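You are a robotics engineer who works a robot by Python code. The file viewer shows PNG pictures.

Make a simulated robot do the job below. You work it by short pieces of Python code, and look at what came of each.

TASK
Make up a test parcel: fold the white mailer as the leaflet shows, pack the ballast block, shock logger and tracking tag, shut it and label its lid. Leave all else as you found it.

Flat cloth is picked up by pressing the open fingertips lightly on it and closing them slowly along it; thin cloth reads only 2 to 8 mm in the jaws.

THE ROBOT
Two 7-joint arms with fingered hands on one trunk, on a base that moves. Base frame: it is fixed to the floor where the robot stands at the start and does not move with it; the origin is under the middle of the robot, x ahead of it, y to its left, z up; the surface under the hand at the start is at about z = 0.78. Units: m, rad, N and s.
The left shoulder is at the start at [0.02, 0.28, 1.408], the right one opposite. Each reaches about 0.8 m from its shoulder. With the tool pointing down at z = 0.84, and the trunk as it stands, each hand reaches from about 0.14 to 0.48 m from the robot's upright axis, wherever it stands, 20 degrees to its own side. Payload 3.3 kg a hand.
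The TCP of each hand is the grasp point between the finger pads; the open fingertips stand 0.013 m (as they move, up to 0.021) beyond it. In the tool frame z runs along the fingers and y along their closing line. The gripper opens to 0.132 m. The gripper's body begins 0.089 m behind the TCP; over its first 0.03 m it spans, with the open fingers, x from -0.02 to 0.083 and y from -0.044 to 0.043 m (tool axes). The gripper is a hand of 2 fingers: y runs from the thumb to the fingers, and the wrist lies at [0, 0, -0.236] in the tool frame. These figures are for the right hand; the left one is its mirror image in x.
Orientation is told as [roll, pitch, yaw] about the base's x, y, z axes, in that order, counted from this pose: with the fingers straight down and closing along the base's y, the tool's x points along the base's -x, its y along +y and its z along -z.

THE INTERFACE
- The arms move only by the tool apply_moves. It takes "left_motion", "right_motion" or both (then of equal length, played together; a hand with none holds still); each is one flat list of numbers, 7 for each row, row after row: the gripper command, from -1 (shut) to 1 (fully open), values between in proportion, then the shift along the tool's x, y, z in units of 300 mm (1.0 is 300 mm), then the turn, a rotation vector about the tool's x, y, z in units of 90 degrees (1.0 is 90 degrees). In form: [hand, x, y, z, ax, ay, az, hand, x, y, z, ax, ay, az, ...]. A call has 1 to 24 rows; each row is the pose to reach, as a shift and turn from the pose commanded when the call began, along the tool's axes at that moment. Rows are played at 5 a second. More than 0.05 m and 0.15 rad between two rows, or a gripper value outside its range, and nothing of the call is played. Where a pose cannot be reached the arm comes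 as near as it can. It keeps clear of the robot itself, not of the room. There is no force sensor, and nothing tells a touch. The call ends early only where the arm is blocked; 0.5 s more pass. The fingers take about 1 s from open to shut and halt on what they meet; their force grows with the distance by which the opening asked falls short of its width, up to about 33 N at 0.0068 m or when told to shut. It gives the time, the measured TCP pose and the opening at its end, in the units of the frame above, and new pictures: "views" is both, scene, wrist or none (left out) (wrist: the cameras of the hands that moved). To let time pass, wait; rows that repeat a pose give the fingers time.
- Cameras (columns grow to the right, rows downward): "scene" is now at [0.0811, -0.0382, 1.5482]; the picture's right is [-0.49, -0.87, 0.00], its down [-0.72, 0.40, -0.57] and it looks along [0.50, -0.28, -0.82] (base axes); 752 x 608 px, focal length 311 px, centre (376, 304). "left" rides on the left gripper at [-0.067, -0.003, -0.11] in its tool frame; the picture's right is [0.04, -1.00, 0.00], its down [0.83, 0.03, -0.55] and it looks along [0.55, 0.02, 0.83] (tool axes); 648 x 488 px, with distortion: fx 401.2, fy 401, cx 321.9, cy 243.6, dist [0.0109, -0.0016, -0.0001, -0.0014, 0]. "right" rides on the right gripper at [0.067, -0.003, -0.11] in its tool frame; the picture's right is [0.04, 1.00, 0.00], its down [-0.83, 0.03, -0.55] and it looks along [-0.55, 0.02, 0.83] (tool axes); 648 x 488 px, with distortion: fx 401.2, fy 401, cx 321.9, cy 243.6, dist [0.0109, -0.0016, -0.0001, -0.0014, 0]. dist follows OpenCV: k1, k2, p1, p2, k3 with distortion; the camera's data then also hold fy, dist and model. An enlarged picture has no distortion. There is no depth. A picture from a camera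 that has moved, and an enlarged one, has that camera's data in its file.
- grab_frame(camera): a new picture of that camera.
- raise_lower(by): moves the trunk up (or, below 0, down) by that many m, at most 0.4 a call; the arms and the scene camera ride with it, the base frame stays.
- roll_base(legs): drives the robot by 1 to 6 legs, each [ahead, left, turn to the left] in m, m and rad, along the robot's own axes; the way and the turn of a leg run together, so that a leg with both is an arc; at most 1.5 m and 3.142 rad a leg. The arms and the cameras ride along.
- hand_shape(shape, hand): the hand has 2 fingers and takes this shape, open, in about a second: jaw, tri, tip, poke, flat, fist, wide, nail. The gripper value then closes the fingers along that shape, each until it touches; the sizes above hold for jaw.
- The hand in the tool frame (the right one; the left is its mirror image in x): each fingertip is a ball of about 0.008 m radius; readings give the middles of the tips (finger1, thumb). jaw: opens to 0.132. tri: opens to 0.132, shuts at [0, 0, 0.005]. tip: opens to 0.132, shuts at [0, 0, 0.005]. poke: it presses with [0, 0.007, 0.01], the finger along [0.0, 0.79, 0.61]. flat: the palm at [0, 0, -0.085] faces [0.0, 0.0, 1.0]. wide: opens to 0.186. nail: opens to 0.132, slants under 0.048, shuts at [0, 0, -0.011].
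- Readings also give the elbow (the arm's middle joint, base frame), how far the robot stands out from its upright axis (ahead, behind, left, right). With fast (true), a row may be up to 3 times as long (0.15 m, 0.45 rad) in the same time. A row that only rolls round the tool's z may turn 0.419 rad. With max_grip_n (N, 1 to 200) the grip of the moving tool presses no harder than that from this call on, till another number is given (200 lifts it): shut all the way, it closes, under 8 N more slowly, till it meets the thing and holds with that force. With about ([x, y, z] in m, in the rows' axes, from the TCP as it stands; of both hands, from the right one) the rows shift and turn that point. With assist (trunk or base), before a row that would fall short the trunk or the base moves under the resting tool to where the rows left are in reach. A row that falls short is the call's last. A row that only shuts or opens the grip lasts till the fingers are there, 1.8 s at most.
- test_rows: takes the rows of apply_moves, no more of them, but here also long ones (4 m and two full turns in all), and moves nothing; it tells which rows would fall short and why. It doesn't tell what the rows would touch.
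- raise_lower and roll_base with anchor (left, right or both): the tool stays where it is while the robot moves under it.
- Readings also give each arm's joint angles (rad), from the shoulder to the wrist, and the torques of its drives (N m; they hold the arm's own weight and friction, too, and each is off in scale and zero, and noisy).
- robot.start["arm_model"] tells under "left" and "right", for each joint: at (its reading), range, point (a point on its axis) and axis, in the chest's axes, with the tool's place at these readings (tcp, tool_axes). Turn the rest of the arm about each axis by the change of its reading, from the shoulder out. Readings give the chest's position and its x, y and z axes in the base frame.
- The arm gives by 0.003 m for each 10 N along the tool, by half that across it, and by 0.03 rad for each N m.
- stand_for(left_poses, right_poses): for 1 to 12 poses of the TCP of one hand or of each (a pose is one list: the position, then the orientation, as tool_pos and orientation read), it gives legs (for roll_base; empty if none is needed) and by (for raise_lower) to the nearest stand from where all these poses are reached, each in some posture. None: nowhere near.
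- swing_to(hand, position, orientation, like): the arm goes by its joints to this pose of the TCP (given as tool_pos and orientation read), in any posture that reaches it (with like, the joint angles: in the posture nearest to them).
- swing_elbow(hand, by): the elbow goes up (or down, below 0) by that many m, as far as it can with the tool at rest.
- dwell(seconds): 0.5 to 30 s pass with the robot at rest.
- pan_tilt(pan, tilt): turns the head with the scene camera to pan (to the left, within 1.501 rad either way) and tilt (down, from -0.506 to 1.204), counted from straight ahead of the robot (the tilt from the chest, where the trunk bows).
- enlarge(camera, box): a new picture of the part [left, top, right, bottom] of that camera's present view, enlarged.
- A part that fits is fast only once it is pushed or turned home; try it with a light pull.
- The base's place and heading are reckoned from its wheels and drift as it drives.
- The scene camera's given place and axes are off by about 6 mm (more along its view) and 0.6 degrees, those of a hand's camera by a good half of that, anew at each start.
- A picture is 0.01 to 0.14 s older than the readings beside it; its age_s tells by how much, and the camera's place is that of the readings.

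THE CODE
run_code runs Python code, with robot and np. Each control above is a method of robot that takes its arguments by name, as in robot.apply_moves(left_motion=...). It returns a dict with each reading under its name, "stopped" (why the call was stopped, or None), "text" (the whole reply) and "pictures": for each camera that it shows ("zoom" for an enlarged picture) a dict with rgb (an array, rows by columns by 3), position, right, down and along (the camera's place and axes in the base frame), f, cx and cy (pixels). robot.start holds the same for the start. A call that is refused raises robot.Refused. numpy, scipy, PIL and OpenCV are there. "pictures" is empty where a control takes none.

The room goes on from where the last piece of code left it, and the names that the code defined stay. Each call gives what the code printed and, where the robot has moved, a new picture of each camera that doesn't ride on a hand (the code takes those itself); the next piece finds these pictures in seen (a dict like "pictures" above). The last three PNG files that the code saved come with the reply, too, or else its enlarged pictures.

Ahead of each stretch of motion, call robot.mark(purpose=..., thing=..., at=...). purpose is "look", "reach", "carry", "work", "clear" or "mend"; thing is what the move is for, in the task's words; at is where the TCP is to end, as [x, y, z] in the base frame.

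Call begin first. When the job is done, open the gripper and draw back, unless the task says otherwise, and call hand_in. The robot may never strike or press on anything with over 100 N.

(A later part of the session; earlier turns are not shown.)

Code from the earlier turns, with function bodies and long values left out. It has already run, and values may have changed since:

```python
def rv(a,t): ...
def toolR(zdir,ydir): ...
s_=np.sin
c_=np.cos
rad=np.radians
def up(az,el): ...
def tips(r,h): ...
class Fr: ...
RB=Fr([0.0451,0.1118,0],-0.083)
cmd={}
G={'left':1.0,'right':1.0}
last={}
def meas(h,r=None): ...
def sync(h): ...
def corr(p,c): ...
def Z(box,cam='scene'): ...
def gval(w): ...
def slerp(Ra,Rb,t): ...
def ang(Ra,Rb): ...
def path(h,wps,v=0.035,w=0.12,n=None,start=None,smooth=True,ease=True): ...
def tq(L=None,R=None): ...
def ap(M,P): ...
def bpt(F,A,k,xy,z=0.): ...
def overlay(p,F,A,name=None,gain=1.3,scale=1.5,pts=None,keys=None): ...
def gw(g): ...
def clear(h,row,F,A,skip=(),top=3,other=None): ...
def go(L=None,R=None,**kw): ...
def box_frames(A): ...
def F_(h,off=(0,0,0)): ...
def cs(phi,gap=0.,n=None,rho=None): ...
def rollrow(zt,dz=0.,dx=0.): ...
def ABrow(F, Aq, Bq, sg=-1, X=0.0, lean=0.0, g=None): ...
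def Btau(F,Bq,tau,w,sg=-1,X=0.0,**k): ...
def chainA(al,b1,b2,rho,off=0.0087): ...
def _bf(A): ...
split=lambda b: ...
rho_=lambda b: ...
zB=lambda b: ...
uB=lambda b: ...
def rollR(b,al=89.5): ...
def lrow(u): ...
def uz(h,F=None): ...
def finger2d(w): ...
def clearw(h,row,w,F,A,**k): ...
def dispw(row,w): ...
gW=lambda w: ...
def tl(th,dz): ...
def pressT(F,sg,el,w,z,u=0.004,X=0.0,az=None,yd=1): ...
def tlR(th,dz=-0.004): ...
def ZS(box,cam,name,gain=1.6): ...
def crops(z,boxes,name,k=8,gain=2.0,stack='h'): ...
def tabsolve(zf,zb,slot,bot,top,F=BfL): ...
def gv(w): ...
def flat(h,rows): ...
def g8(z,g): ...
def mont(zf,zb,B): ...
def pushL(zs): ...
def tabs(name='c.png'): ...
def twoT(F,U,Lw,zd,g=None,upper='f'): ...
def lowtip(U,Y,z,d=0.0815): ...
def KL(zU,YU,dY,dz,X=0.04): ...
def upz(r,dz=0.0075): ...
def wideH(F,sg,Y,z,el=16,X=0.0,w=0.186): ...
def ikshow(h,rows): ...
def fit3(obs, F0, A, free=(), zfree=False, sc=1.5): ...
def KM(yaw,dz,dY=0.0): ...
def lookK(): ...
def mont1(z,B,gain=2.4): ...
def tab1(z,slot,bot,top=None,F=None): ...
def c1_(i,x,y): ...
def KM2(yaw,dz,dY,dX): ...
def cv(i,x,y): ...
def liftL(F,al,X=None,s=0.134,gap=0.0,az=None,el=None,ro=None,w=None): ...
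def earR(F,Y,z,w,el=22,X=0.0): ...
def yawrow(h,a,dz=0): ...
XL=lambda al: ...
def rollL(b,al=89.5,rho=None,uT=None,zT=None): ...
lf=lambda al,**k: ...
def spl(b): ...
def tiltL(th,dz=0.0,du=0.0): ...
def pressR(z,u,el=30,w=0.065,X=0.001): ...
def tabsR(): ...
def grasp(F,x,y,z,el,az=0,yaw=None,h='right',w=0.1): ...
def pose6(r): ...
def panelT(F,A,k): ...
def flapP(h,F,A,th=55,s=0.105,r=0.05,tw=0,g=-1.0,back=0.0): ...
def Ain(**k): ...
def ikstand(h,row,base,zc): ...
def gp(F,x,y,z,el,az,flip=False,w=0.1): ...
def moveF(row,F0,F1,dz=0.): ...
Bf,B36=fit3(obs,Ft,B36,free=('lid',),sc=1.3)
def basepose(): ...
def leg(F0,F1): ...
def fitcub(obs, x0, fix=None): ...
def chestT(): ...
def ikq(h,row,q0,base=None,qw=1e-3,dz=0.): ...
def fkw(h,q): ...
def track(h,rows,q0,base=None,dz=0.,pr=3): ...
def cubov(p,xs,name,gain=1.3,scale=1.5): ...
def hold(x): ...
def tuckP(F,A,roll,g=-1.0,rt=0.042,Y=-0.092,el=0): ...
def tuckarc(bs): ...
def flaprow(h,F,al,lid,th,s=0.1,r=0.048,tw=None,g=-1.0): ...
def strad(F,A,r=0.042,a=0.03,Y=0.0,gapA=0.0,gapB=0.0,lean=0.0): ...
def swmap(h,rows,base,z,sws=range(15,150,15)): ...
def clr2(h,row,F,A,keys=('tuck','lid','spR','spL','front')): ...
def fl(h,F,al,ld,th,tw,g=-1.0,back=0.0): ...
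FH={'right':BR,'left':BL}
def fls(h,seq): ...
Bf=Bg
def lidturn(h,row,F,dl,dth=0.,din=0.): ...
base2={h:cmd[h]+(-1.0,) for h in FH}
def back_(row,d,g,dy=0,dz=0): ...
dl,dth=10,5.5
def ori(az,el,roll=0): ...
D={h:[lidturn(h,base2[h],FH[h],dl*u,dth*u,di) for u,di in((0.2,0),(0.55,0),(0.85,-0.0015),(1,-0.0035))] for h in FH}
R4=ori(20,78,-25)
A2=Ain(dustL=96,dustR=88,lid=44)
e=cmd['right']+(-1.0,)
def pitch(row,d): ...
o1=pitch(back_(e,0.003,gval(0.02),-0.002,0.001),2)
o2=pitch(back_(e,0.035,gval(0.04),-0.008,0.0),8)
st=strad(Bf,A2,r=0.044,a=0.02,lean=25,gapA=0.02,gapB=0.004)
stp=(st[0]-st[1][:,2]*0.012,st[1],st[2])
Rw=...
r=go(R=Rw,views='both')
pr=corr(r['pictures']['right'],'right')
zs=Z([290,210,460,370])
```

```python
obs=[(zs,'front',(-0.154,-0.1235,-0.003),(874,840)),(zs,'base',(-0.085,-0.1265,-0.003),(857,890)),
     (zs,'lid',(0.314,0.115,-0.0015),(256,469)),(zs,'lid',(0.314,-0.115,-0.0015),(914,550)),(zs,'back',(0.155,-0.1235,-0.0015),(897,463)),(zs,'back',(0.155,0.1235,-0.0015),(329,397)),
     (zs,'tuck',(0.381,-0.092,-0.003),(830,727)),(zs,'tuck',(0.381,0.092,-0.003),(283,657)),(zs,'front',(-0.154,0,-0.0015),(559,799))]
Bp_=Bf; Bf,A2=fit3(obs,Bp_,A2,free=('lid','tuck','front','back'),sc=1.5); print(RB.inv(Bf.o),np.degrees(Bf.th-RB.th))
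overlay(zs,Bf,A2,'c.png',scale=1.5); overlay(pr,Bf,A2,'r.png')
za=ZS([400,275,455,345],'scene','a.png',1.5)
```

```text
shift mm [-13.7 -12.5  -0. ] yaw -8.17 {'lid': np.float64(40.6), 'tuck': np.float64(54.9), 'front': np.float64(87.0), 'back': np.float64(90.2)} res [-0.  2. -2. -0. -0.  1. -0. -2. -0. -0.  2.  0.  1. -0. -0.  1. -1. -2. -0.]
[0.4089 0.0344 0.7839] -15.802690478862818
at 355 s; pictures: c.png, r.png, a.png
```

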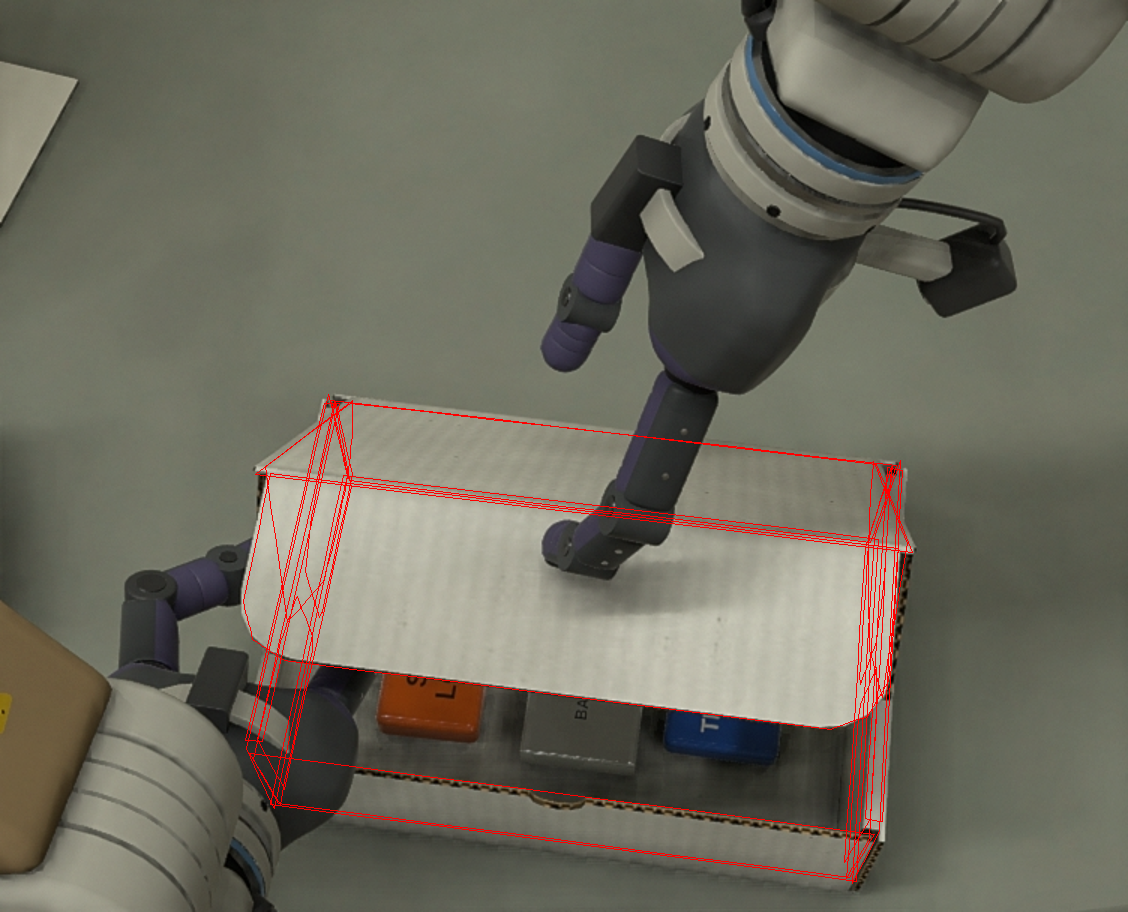

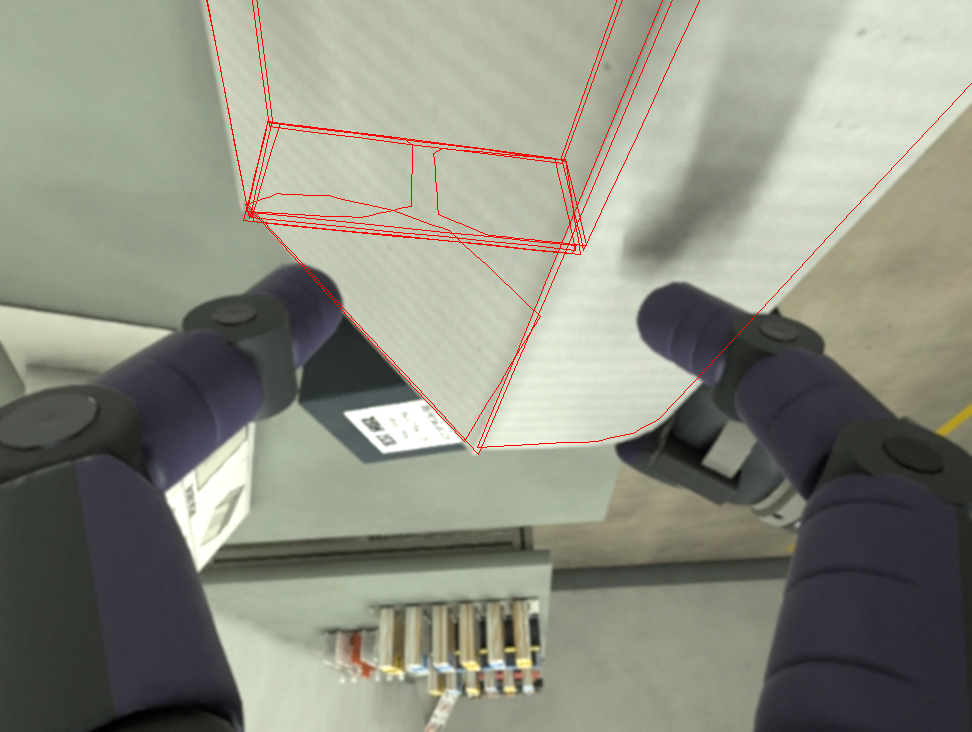

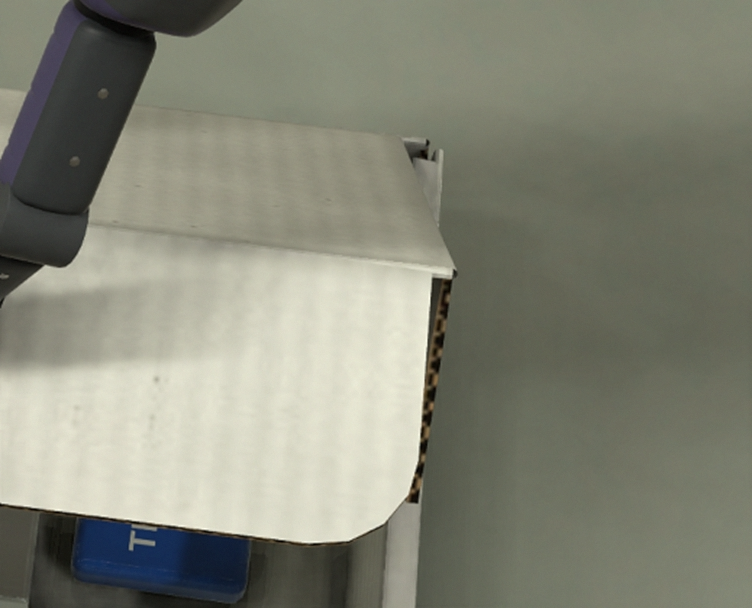

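```python
A2['dustL']=89; A2['dustR']=89
pl=corr(robot.grab_frame(camera='left')['pictures']['left'],'left'); overlay(pl,Bf,A2,'l.png'); ZS([280,40,420,200],'left','a.png',1.6)
B36.update(front=87.0,back=90.0,dustL=89,dustR=89,tuck=55,lid=40.8)
plan=[(41,56,0.047,0.02,0.02),(42,63,0.0465,0.023,0.017),(43.5,72,0.046,0.027,0.013),(45.5,82,0.045,0.031,0.009),(48,92,0.044,0.035,0.005),(51,100,0.043,0.038,0.003),(55,106,0.042,0.04,0.002),(60,110,0.041,0.04,0.001),(65,110,0.041,0.04,0.001),(69,110,0.041,0.04,0.001)]
cl=[strad(Bf,Ain(lid=l,tuck=b),r=r_,a=a_,gapA=g_,lean=22) for l,b,r_,a_,g_ in plan]
for p_,x in zip(plan,cl):
    A=Ain(lid=p_[0],tuck=p_[1]); print(p_[:2],Bf.inv(bpt(Bf,A,'tuck',(0.381,0),-0.003)).round(4),(Bf.R.T@x[1][:,2]).round(2),round(gw(x[2]),4),clear('right',x,Bf,A,skip=('ftip','ttip'),top=2))
print(tq(R=cl))
eL=cmd['left']+(-1.0,)
l1=(eL[0],eL[1],gval(0.03)); l2=pitch(back_(eL,0.04,gval(0.04),0.003,0.0),6)
print(clear('left',l1,Bf,B36),'|',clear('left',l2,Bf,B36),Bf.inv(tips(last,'left')),Bf.R.T@eL[1][:,2])
```

```text
(41, 56) [-0.089  -0.      0.1848] [ 0.01  0.37 -0.93] 0.0672 fdist-tuck 9, fhub2-tuck 17
(42, 63) [-0.0895  0.      0.1738] [ 0.04  0.37 -0.93] 0.0665 fdist-tuck 10, fhub2-tuck 18
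(43.5, 72) [-0.0886 -0.      0.1593] [ 0.08  0.37 -0.92] 0.0648 fdist-tuck 10, fhub2-tuck 18
(45.5, 82) [-0.0855 -0.      0.1433] [ 0.14  0.37 -0.92] 0.0614 fdist-tuck 10, tdist-lid 17
(48, 92) [-0.0804  0.      0.1275] [ 0.19  0.37 -0.91] 0.0568 fdist-tuck 9, tdist-lid 13
(51, 100) [-0.0754  0.      0.1137] [ 0.25  0.37 -0.89] 0.0532 fdist-tuck 9, tdist-lid 11
(55, 106) [-0.0715  0.      0.0998] [ 0.32  0.37 -0.87] 0.0502 fdist-tuck 9, tdist-lid 10
(60, 110) [-0.0688  0.      0.0853] [ 0.41  0.37 -0.83] 0.0469 fdist-tuck 9, tdist-lid 9
(65, 110) [-0.0694 -0.      0.0721] [ 0.48  0.37 -0.79] 0.0469 fdist-tuck 9, tdist-lid 9
(69, 110) [-0.0691 -0.      0.0615] [ 0.54  0.37 -0.76] 0.0469 fdist-tuck 9, tdist-lid 9
every row is in reach
ftip-dustL 10, palm-tuck 11, fdist-dustL 16 | ftip-dustL 14, fprox-tuck 16, fdist-dustL 20 [[-0.0164  0.1106  0.1106]
 [-0.0167  0.1242  0.1123]] [ 0.87    0.0452 -0.4909]
at 355 s; pictures: scene, l.png, a.png
```

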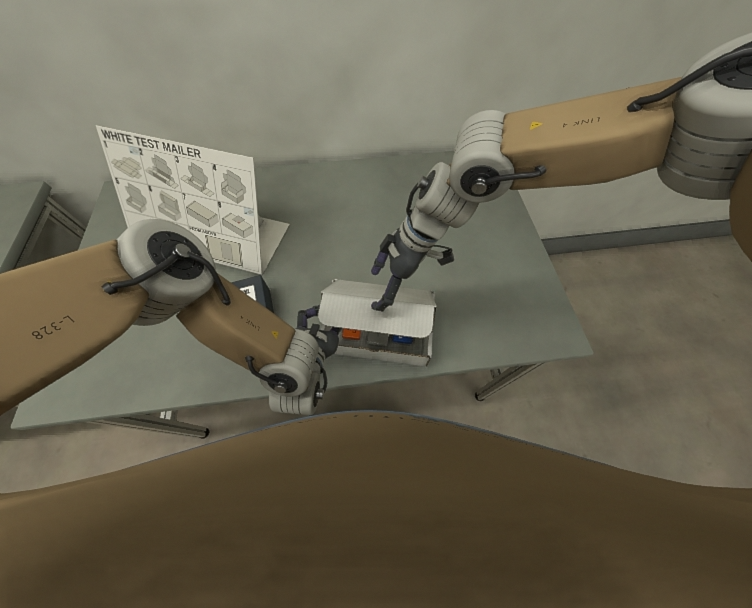

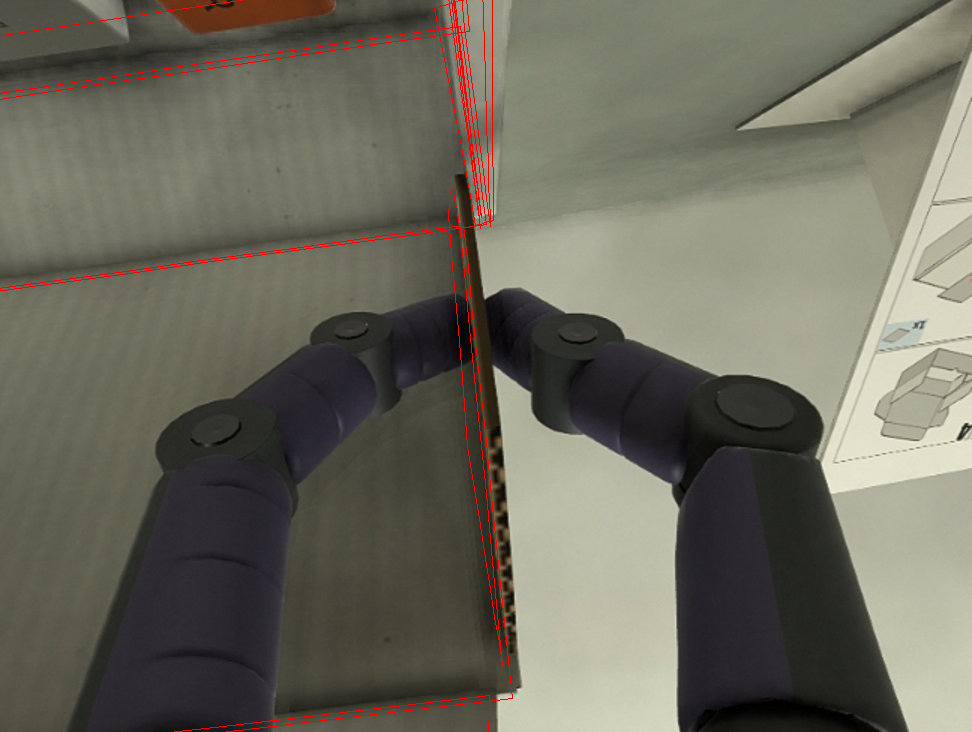

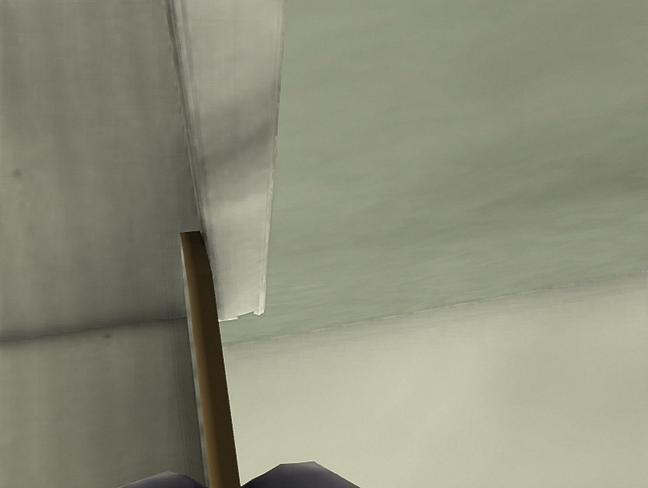

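```python
offR=-(meas('right')[0]-cmd['right'][0]); offR[2]=0.0022; print(offR)
def cR(x): return (x[0]+offR,x[1],x[2])
c0=cR(strad(Bf,Ain(lid=41,tuck=56.5),r=0.047,a=0.02,gapA=0.02,lean=22))
Rw=path('right',[(c0[0]+[0,0,0.008],c0[1],c0[2]),c0],n=5)
robot.mark(purpose='work',thing='lid of the white mailer',at=[float(v) for v in cl[-1][0]])
r=go(R=Rw); print(Bf.inv(tips(last,'right')))
r=go(L=[l1],max_grip_n=200); print(last['left_fingertips'])
def oriL(az,el,roll=0):
    R=Bf.r(toolR(up(az,el),[s_(rad(az)),-c_(rad(az)),0])); return R@rv([0,0,1],rad(roll))
print(np.degrees(ang(oriL(3,29.4),eL[1])))
Lw=path('left',[l2,(Bf.p([-0.105,0.15,0.14]),oriL(5,44),gval(0.04)),(Bf.p([-0.13,0.2,0.155]),oriL(12,48,15),gval(0.04))],v=0.028)
print(tq(L=Lw),[clear('left',x,Bf,B36,top=1) for x in Lw])
zs=Z([290,230,460,390]); overlay(zs,Bf,B36,'c.png',scale=1.5,pts=tips(last,'right'))
```

```text
[-0.0002 -0.0011  0.0022]
right RB [0.3819 0.0399 0.9848] err mm [ 1.2  0.6 -1.2] rot [-0.009 -0.002 -0.003] w 0.0663 
   q [1.52, 0.161, -2.028, 1.649, -0.733, -0.119, 0.01] tau [9.7, -0.4, 2.99, -0.28, 0.25, 0.02, -0.12] tips [[-0.0003, 0.041, 0.005], [-0.0009, -0.0425, 0.0055]]
t 356.6 chest [0.0813, 0.2116, 1.39]
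[[-0.0684  0.0002  0.1957]
 [ 0.0151  0.0006  0.1968]]
left RB [0.4225 0.1535 0.8956] err mm [-1.  -0.1  1.5] rot [ 0.003 -0.002  0.004] w 0.0297 
   q [1.077, -0.12, -2.546, 1.496, -0.654, -1.494, 1.475] tau [9.32, -3.16, 2.58, 1.21, 0.02, -0.71, 0.0] tips [[0.0, 0.0232, 0.0045], [-0.0001, -0.0232, 0.0055]]
t 358.1 chest [0.0812, 0.213, 1.3885]
[[0.0, 0.0232, 0.0045], [-0.0001, -0.0232, 0.0055]]
6.386495541061142
every row is in reach ['ftip-dustL 11', 'ftip-dustL 10', 'ftip-dustL 13', 'fhub1-tuck 26', 'fhub1-tuck 43', 'fmid-tuck 62', 'fhub1-tuck 72']
at 358 s; pictures: scene, c.png
```

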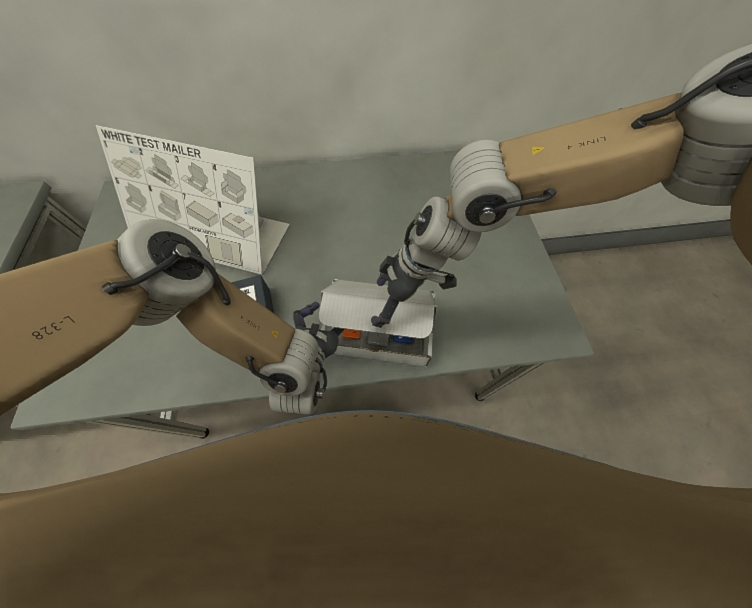

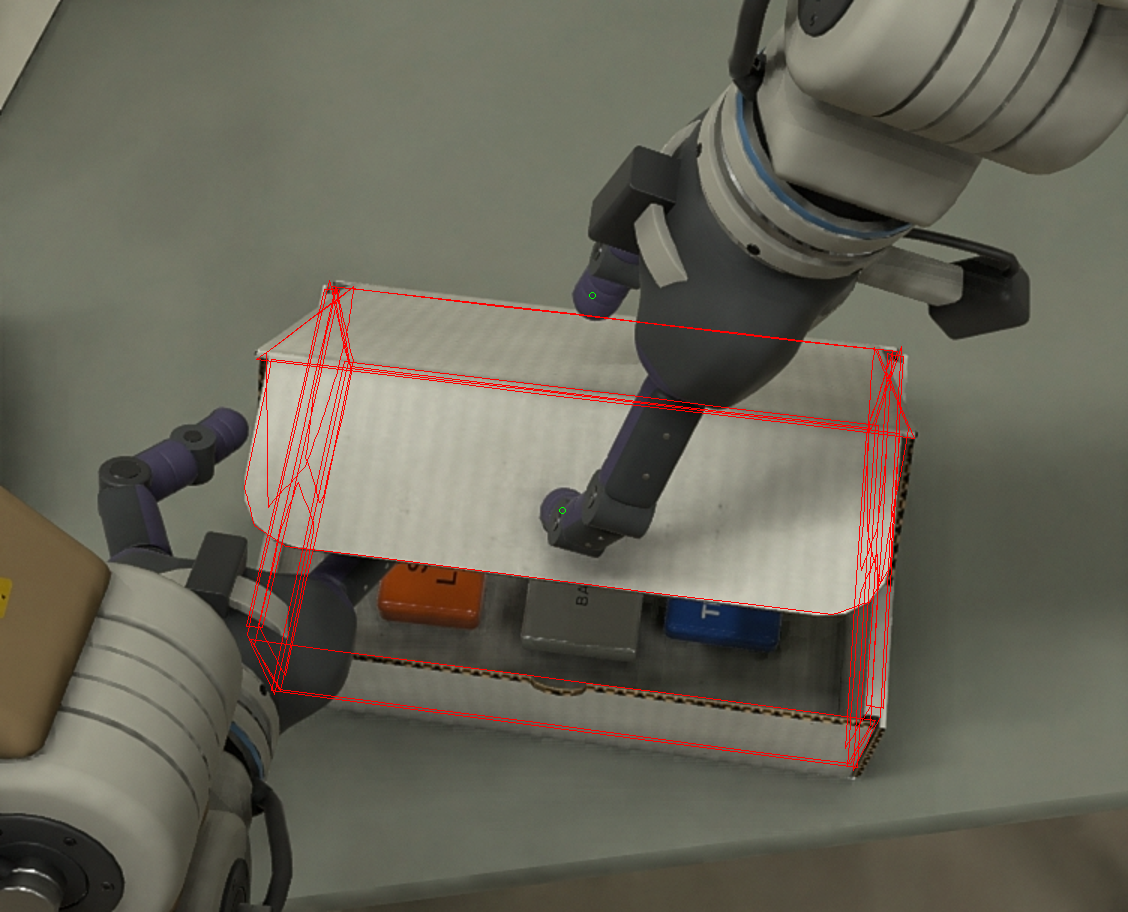

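```python
Rw=[cmd['right']+(G['right'],)]*4+[cR(x) for x in cl[1:8]]
r=go(L=Lw,R=Rw,views='both'); A_=Ain(lid=60,tuck=110)
pr=corr(r['pictures']['right'],'right'); overlay(pr,Bf,A_,'r.png'); pl=corr(r['pictures']['left'],'left'); overlay(pl,Bf,A_,'l.png')
zs=Z([290,230,460,390]); overlay(zs,Bf,A_,'c.png',scale=1.5,pts=tips(last,'right')); print(F_('right'),Bf.inv(tips(last,'right')))
```

```text
left RB [0.339  0.2618 0.9374] err mm [ 0.7 -0.5 -1.5] rot [-0.006  0.     0.004] w 0.0393 
   q [0.817, 0.553, -1.876, 2.143, -0.843, -1.662, 0.899] tau [7.3, 0.32, 2.63, 3.83, 0.16, -0.41, 0.03] tips [[-0.0002, 0.0283, 0.0046], [0.0002, -0.0272, 0.0049]]
right RB [0.3642 0.0448 0.9152] err mm [ 0.3  0.7 -1.2] rot [-0.012  0.002  0.002] w 0.0464 
   q [1.267, 0.051, -2.217, 1.731, -0.529, -0.88, -0.136] tau [8.64, -0.29, 2.42, -0.15, 0.12, -0.56, -0.09] tips [[-0.0003, 0.0265, 0.0026], [0.0004, -0.031, 0.0033]]
t 361.4 chest [0.0802, 0.2136, 1.3921]
[ 3.8 -0.2 -5.5] [[-0.0685 -0.0012  0.1175]
 [-0.0166 -0.0012  0.1422]]
at 361 s; pictures: scene, r.png, l.png, c.png
```

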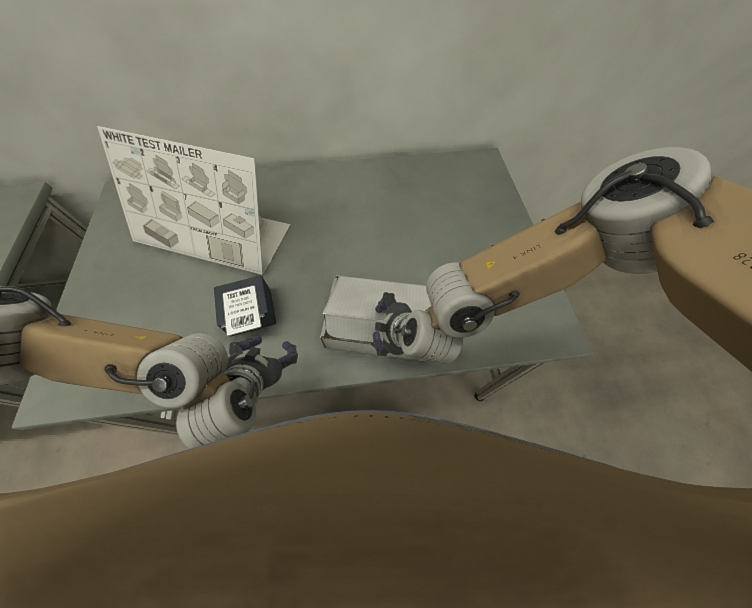

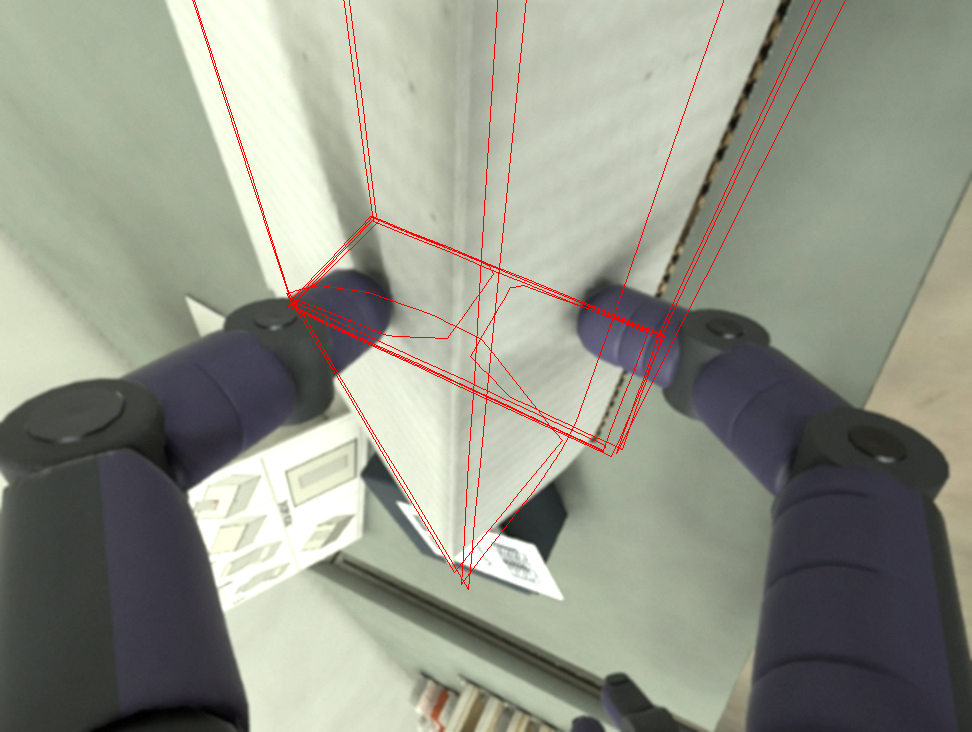

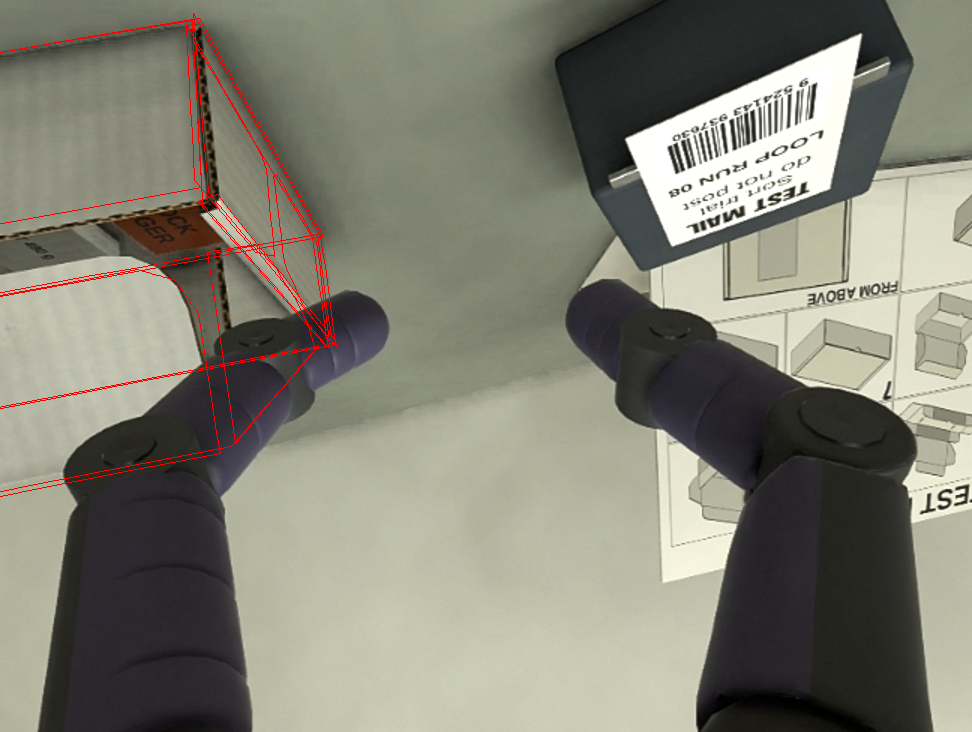

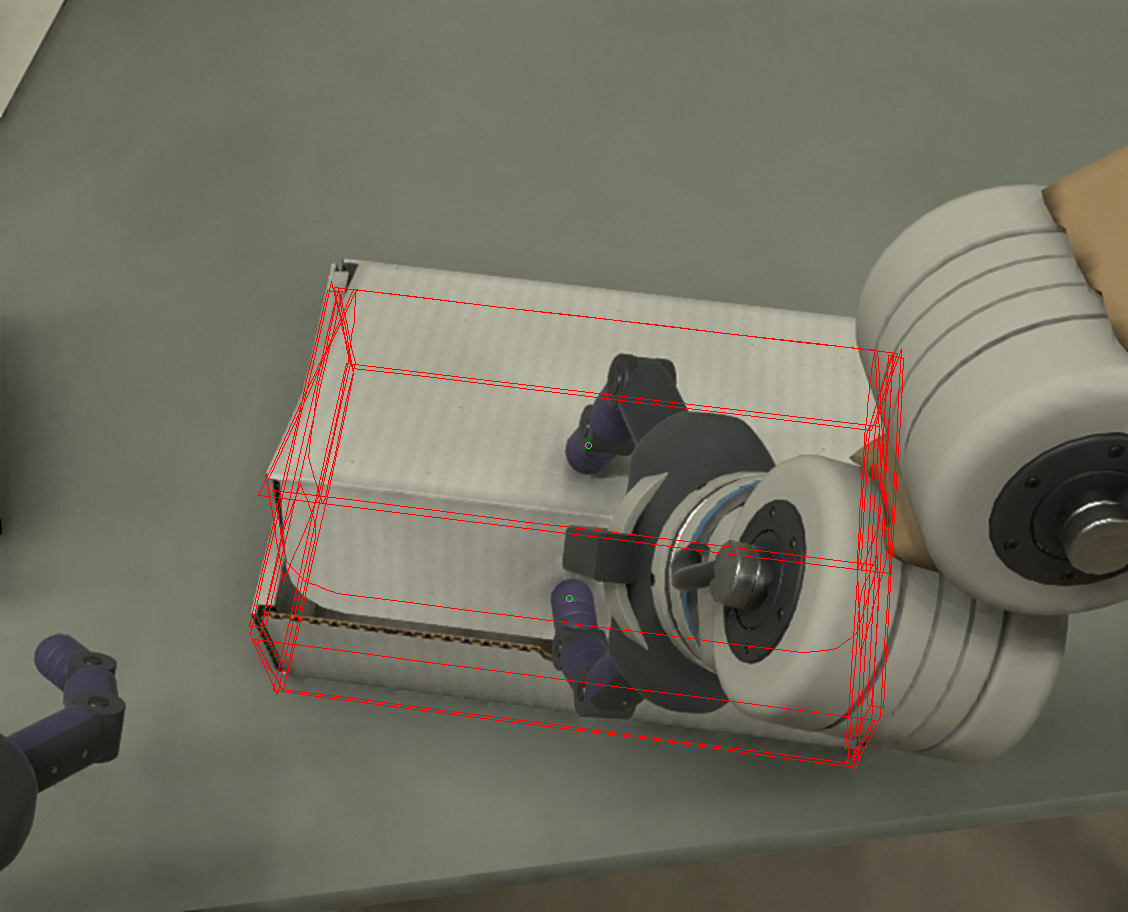

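```python
obs=[(zs,'front',(-0.154,0.1235,-0.003),(258,613)),(zs,'base',(-0.085,0.1265,-0.003),(280,675)),(zs,'lid',(0.314,0.115,-0.0015),(268,477)),(zs,'back',(0.155,0.1235,-0.0015),(343,263)),
     (zs,'lid',(0.155,-0.1,-0.003),(850,317)),(zs,'tuck',(0.381,0.092,-0.003),(335,613)),(zs,'front',(-0.154,0.013,-0.0015),(540,644)),
     (pr,'lid',(0.314,0.115,-0.0015),(452,560)),(pr,'front',(-0.154,0.1235,-0.0015),(592,441)),(pl,'tuck',(0.381,0.092,-0.003),(125,256))]
Bn,A3=fit3(obs,Bf,A_,free=('lid','tuck','back'),sc=1.5)
overlay(zs,Bn,A3,'c.png',scale=1.5,pts=tips(last,'right')); overlay(pr,Bn,A3,'r.png'); overlay(pl,Bn,A3,'l.png')
print('tuck tip',Bn.inv(bpt(Bn,A3,'tuck',(0.381,0),-0.003)),'wall',Bn.inv(bpt(Bn,A3,'front',(-0.154,0),0)))
M=box_frames(A3); T_=Bn.inv(tips(last,'right')); print('B on tuck',ap(np.linalg.inv(M['tuck']),T_[0]),'A on lid',ap(np.linalg.inv(M['lid']),T_[1]))
```

```text
shift mm [13.3 -0.8  0. ] yaw -0.05 {'lid': np.float64(62.1), 'tuck': np.float64(95.9), 'back': np.float64(90.7)} res [ 3.  3.  2. -4.  1.  1. -1. -2. -2. -0.  1. -1. -5.  4. -1.  1. -2. -1. -2. -1.  0.]
tuck tip [-0.086   0.      0.0825] wall [-0.0843 -0.      0.0705]
B on tuck [ 0.3469 -0.0004 -0.0118] A on lid [ 0.286  -0.0003 -0.0135]
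at 361 s; pictures: c.png, r.png, l.png
```

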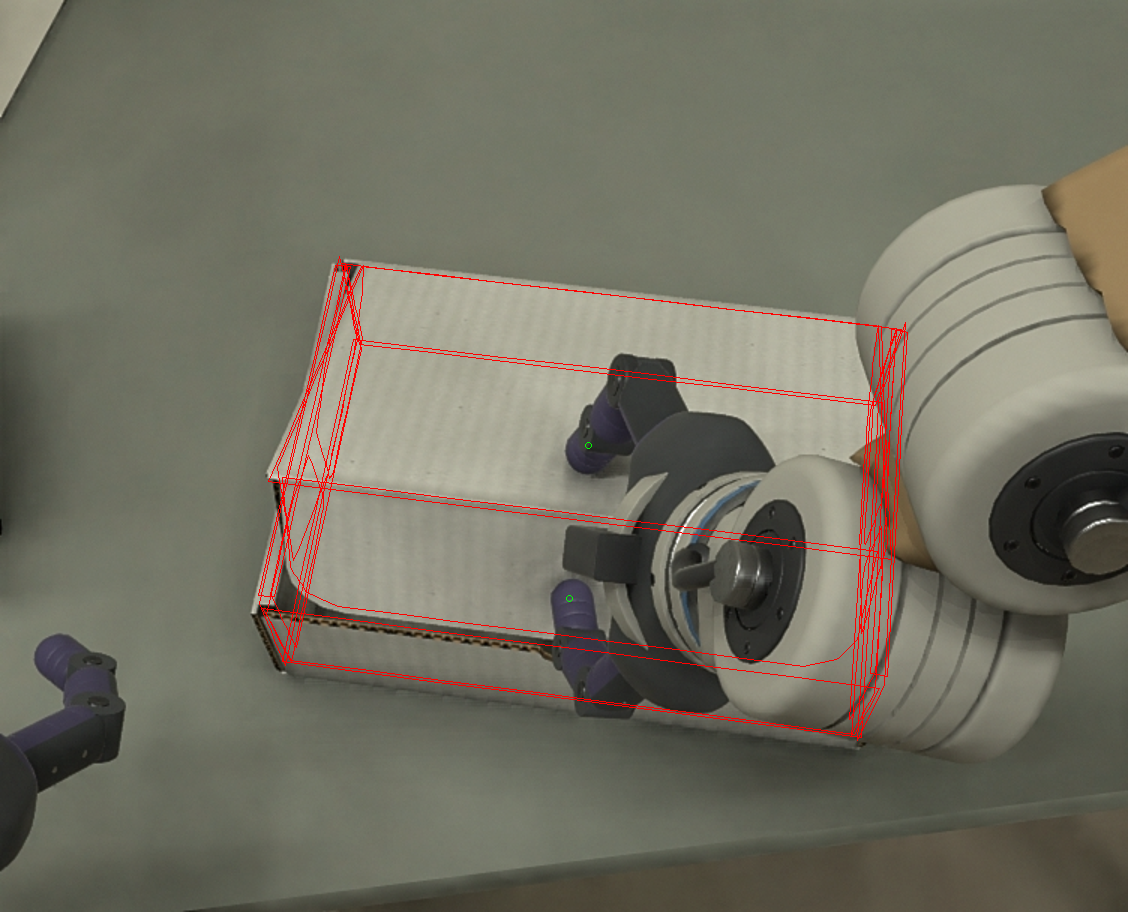

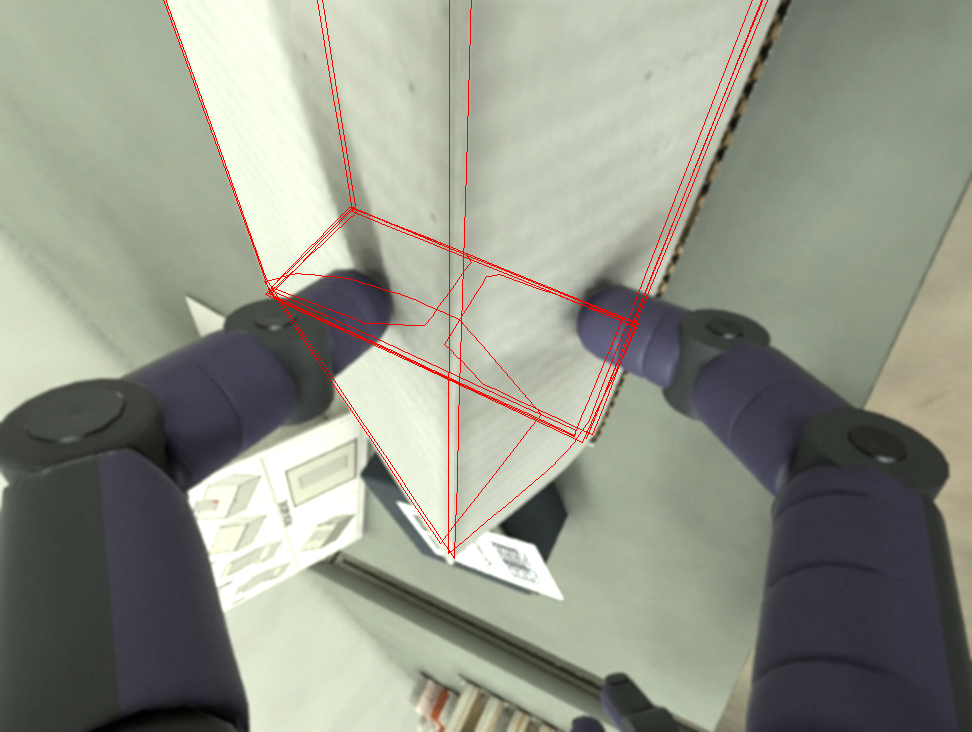

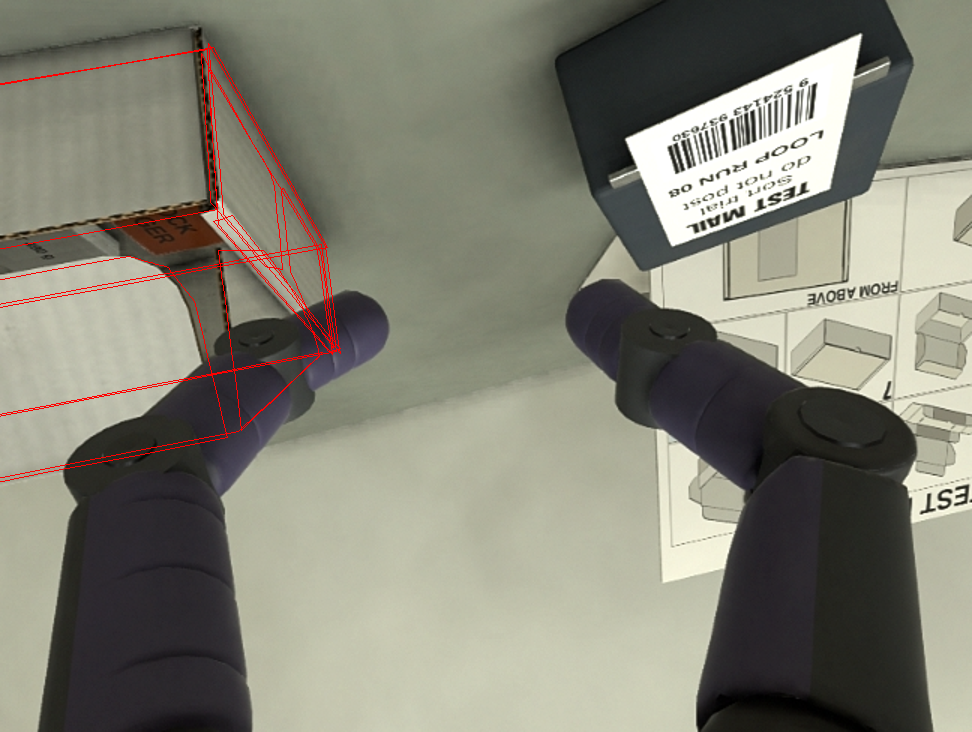

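```python
Bf=Bn; B36.update(back=A3['back'],lid=A3['lid'],tuck=A3['tuck'])
def sx(l,b,r=0.033,a=0.028): return strad(Bf,Ain(lid=l,tuck=b),r=r,a=a,lean=22,gapB=0.0008,gapA=0.0025)
ref=sx(B36['lid'],B36['tuck']); now=cmd['right']
print((Bf.R.T@(now[0]-ref[0])).round(4),np.degrees(ang(now[1],ref[1])),gw(ref[2]))
def rel(x,g=None): return (x[0]+(now[0]-ref[0]),x[1]@ref[1].T@now[1],x[2] if g is None else g)
Rw=[rel(sx(61.8,102),gval(0.041)),rel(sx(61.5,108),gval(0.036))]
r=go(R=Rw,max_grip_n=10,views='both'); A_=Ain(lid=61.5,tuck=108)
pr=corr(r['pictures']['right'],'right'); overlay(pr,Bf,A_,'r.png'); pl=corr(robot.grab_frame(camera='left')['pictures']['left'],'left'); overlay(pl,Bf,A_,'l.png')
zs=Z([290,230,460,390]); overlay(zs,Bf,A_,'c.png',scale=1.5,pts=tips(last,'right')); print(F_('right'),Bf.inv(tips(last,'right')))
```

```text
[-0.0013 -0.0003 -0.0014] 0.764172743021015 0.041624997370588286
right RB [0.3663 0.0426 0.9144] err mm [-0.7 -0.6 -1.2] rot [-0.014  0.003  0.   ] w 0.0409 
   q [1.246, 0.017, -2.272, 1.733, -0.468, -1.016, -0.168] tau [8.79, -0.66, 2.2, 0.42, 0.13, -0.61, -0.13] tips [[0.0, 0.0251, 0.0038], [0.0003, -0.0273, 0.0039]]
t 362.3 chest [0.0802, 0.2138, 1.3921]
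[ 2.  -1.9 -2. ] [[-0.0758 -0.0017  0.1141]
 [-0.0314 -0.0015  0.1419]]
at 362 s; pictures: scene, r.png, l.png, c.png
```

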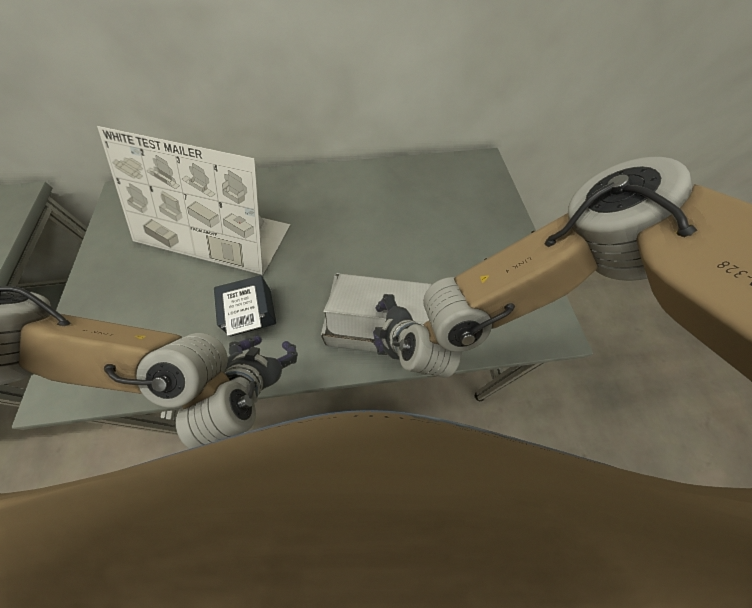

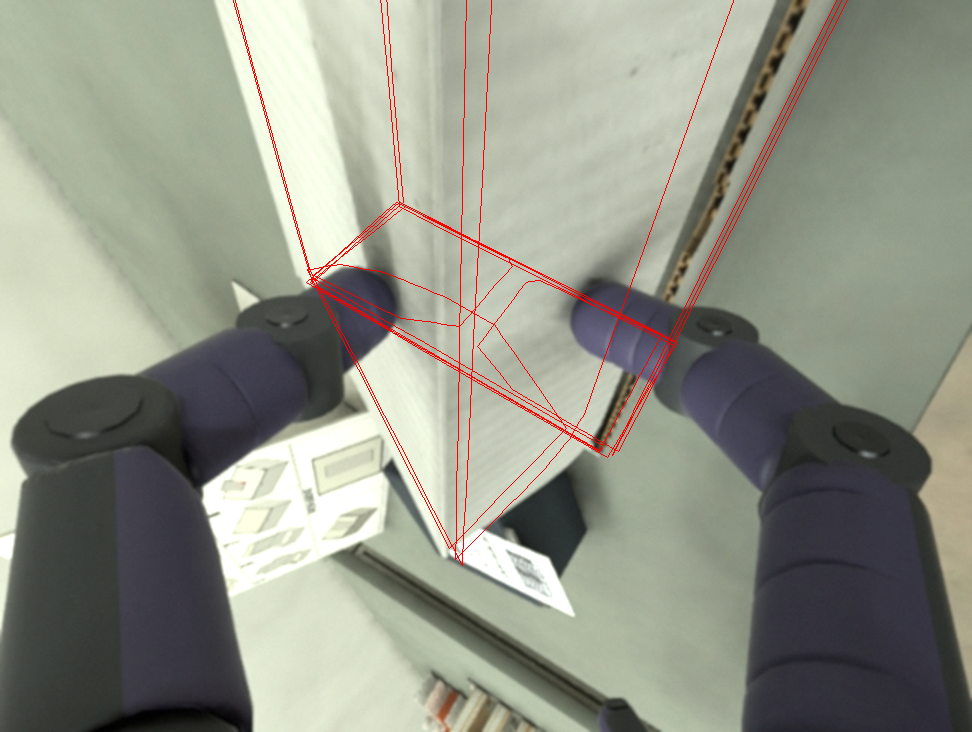

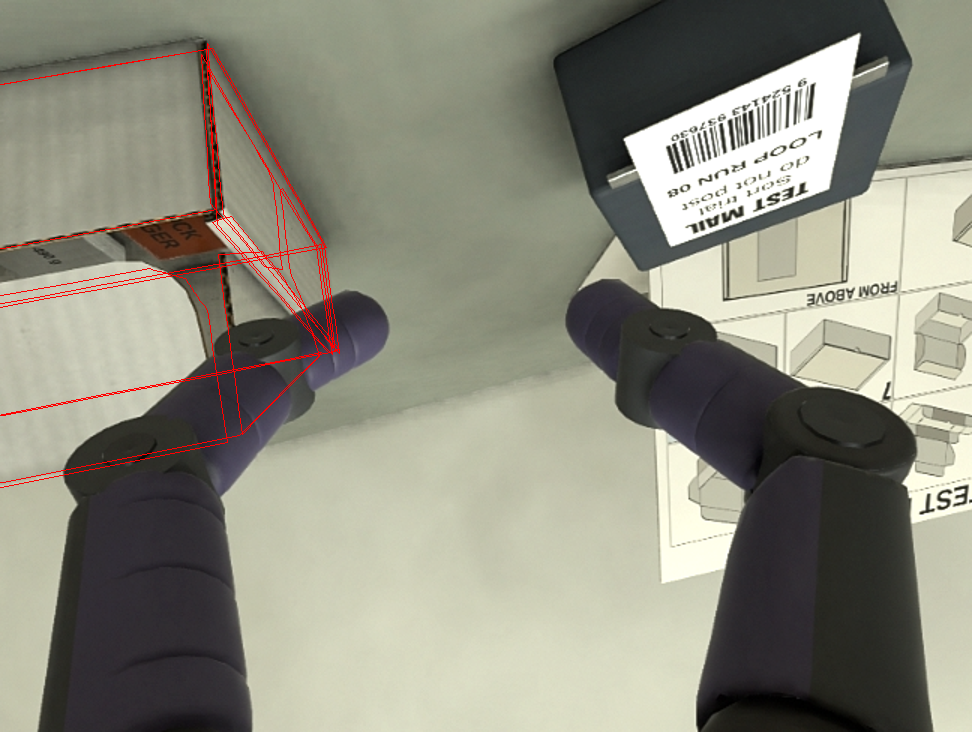

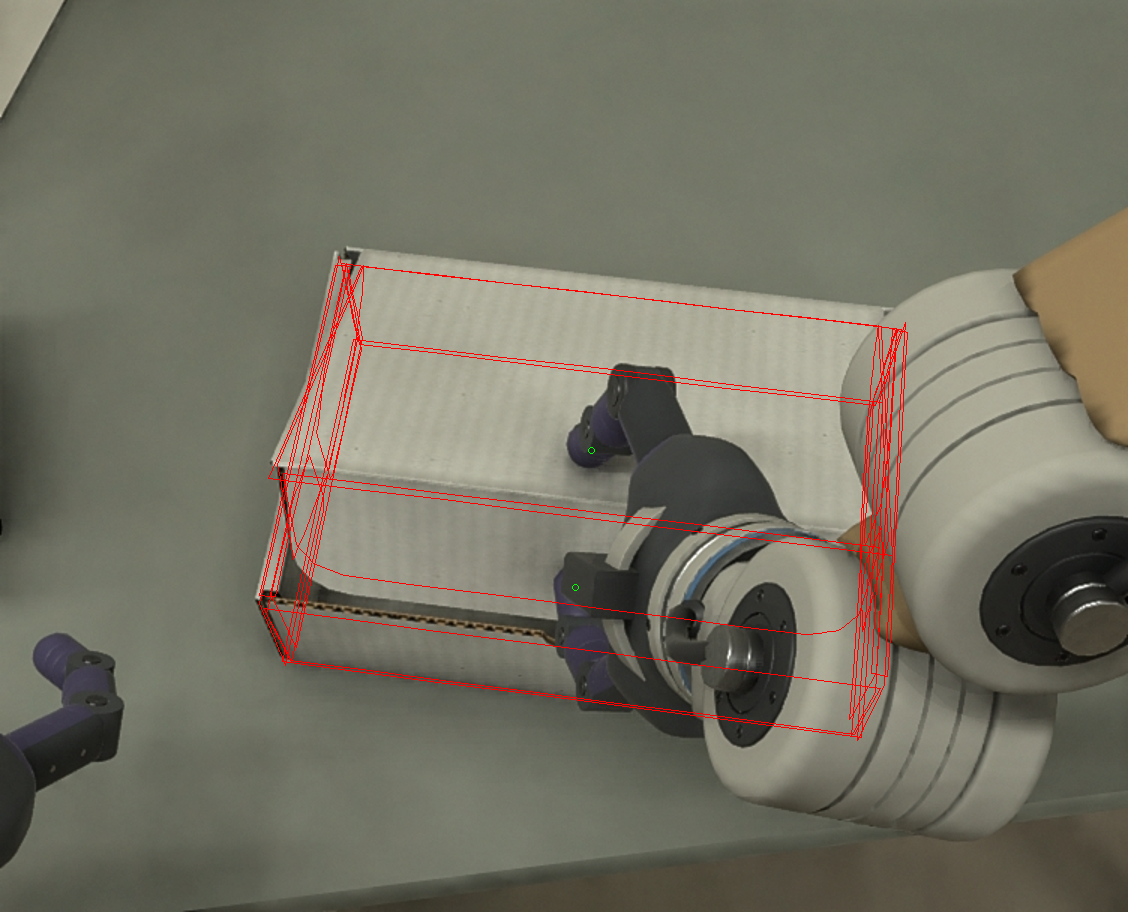

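```python
def fromtips(Bp,Ap,lean=22,F=None):
    F=F or Bf; Bp=F.p(Bp); Ap=F.p(Ap)
    y=Bp-Ap; d=np.linalg.norm(y); y/=d; x=-F.R[:,1]; x=x-y*(x@y); x/=np.linalg.norm(x); R=np.stack([x,y,np.cross(x,y)],1); R=R@rv([0,1,0],rad(-lean))
    return ((Ap+Bp)/2-R@[0,0,0.005],R,gval(d-0.016))
T_=Bf.inv(tips(last,'right')); ref=fromtips(T_[0],T_[1]); now=cmd['right']
x1=fromtips(T_[0]+[0.001,0,0],T_[1]+[-0.0016,0,-0.0026]); x2=fromtips(T_[0]+[0.0047,0,-0.0012],T_[1]+[-0.0024,0,-0.0032]); print(gw(x1[2]),gw(x2[2]))
r=go(R=[rel(x1),rel(x2),rel(x2)],max_grip_n=14,views='both'); Bg=Fr(Bf.p([0.006,0,0]),Bf.th); A_=Ain(lid=62,tuck=105)
pr=corr(r['pictures']['right'],'right'); overlay(pr,Bg,A_,'r.png'); pl=corr(robot.grab_frame(camera='left')['pictures']['left'],'left'); overlay(pl,Bg,A_,'l.png')
zs=Z([290,230,460,390]); overlay(zs,Bg,A_,'c.png',scale=1.5,pts=tips(last,'right')); print(F_('right'),Bf.inv(tips(last,'right')))
```

```text
0.03282344390233233 0.029372078361943044
right RB [0.3666 0.043  0.9132] err mm [-1.4  0.1 -0.1] rot [-0.016  0.005 -0.   ] w 0.0404 
   q [1.232, -0.005, -2.304, 1.721, -0.436, -1.068, -0.183] tau [8.87, -0.12, 2.22, 0.36, 0.19, -0.66, -0.11] tips [[0.0, 0.0251, 0.0038], [0.0003, -0.0273, 0.0039]]
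t 363.4 chest [0.0801, 0.2137, 1.3921]
[ 2.2 -2.  -1.8] [[-0.0749 -0.0013  0.112 ]
 [-0.0318 -0.001   0.1418]]
at 363 s; pictures: scene, r.png, l.png, c.png
```

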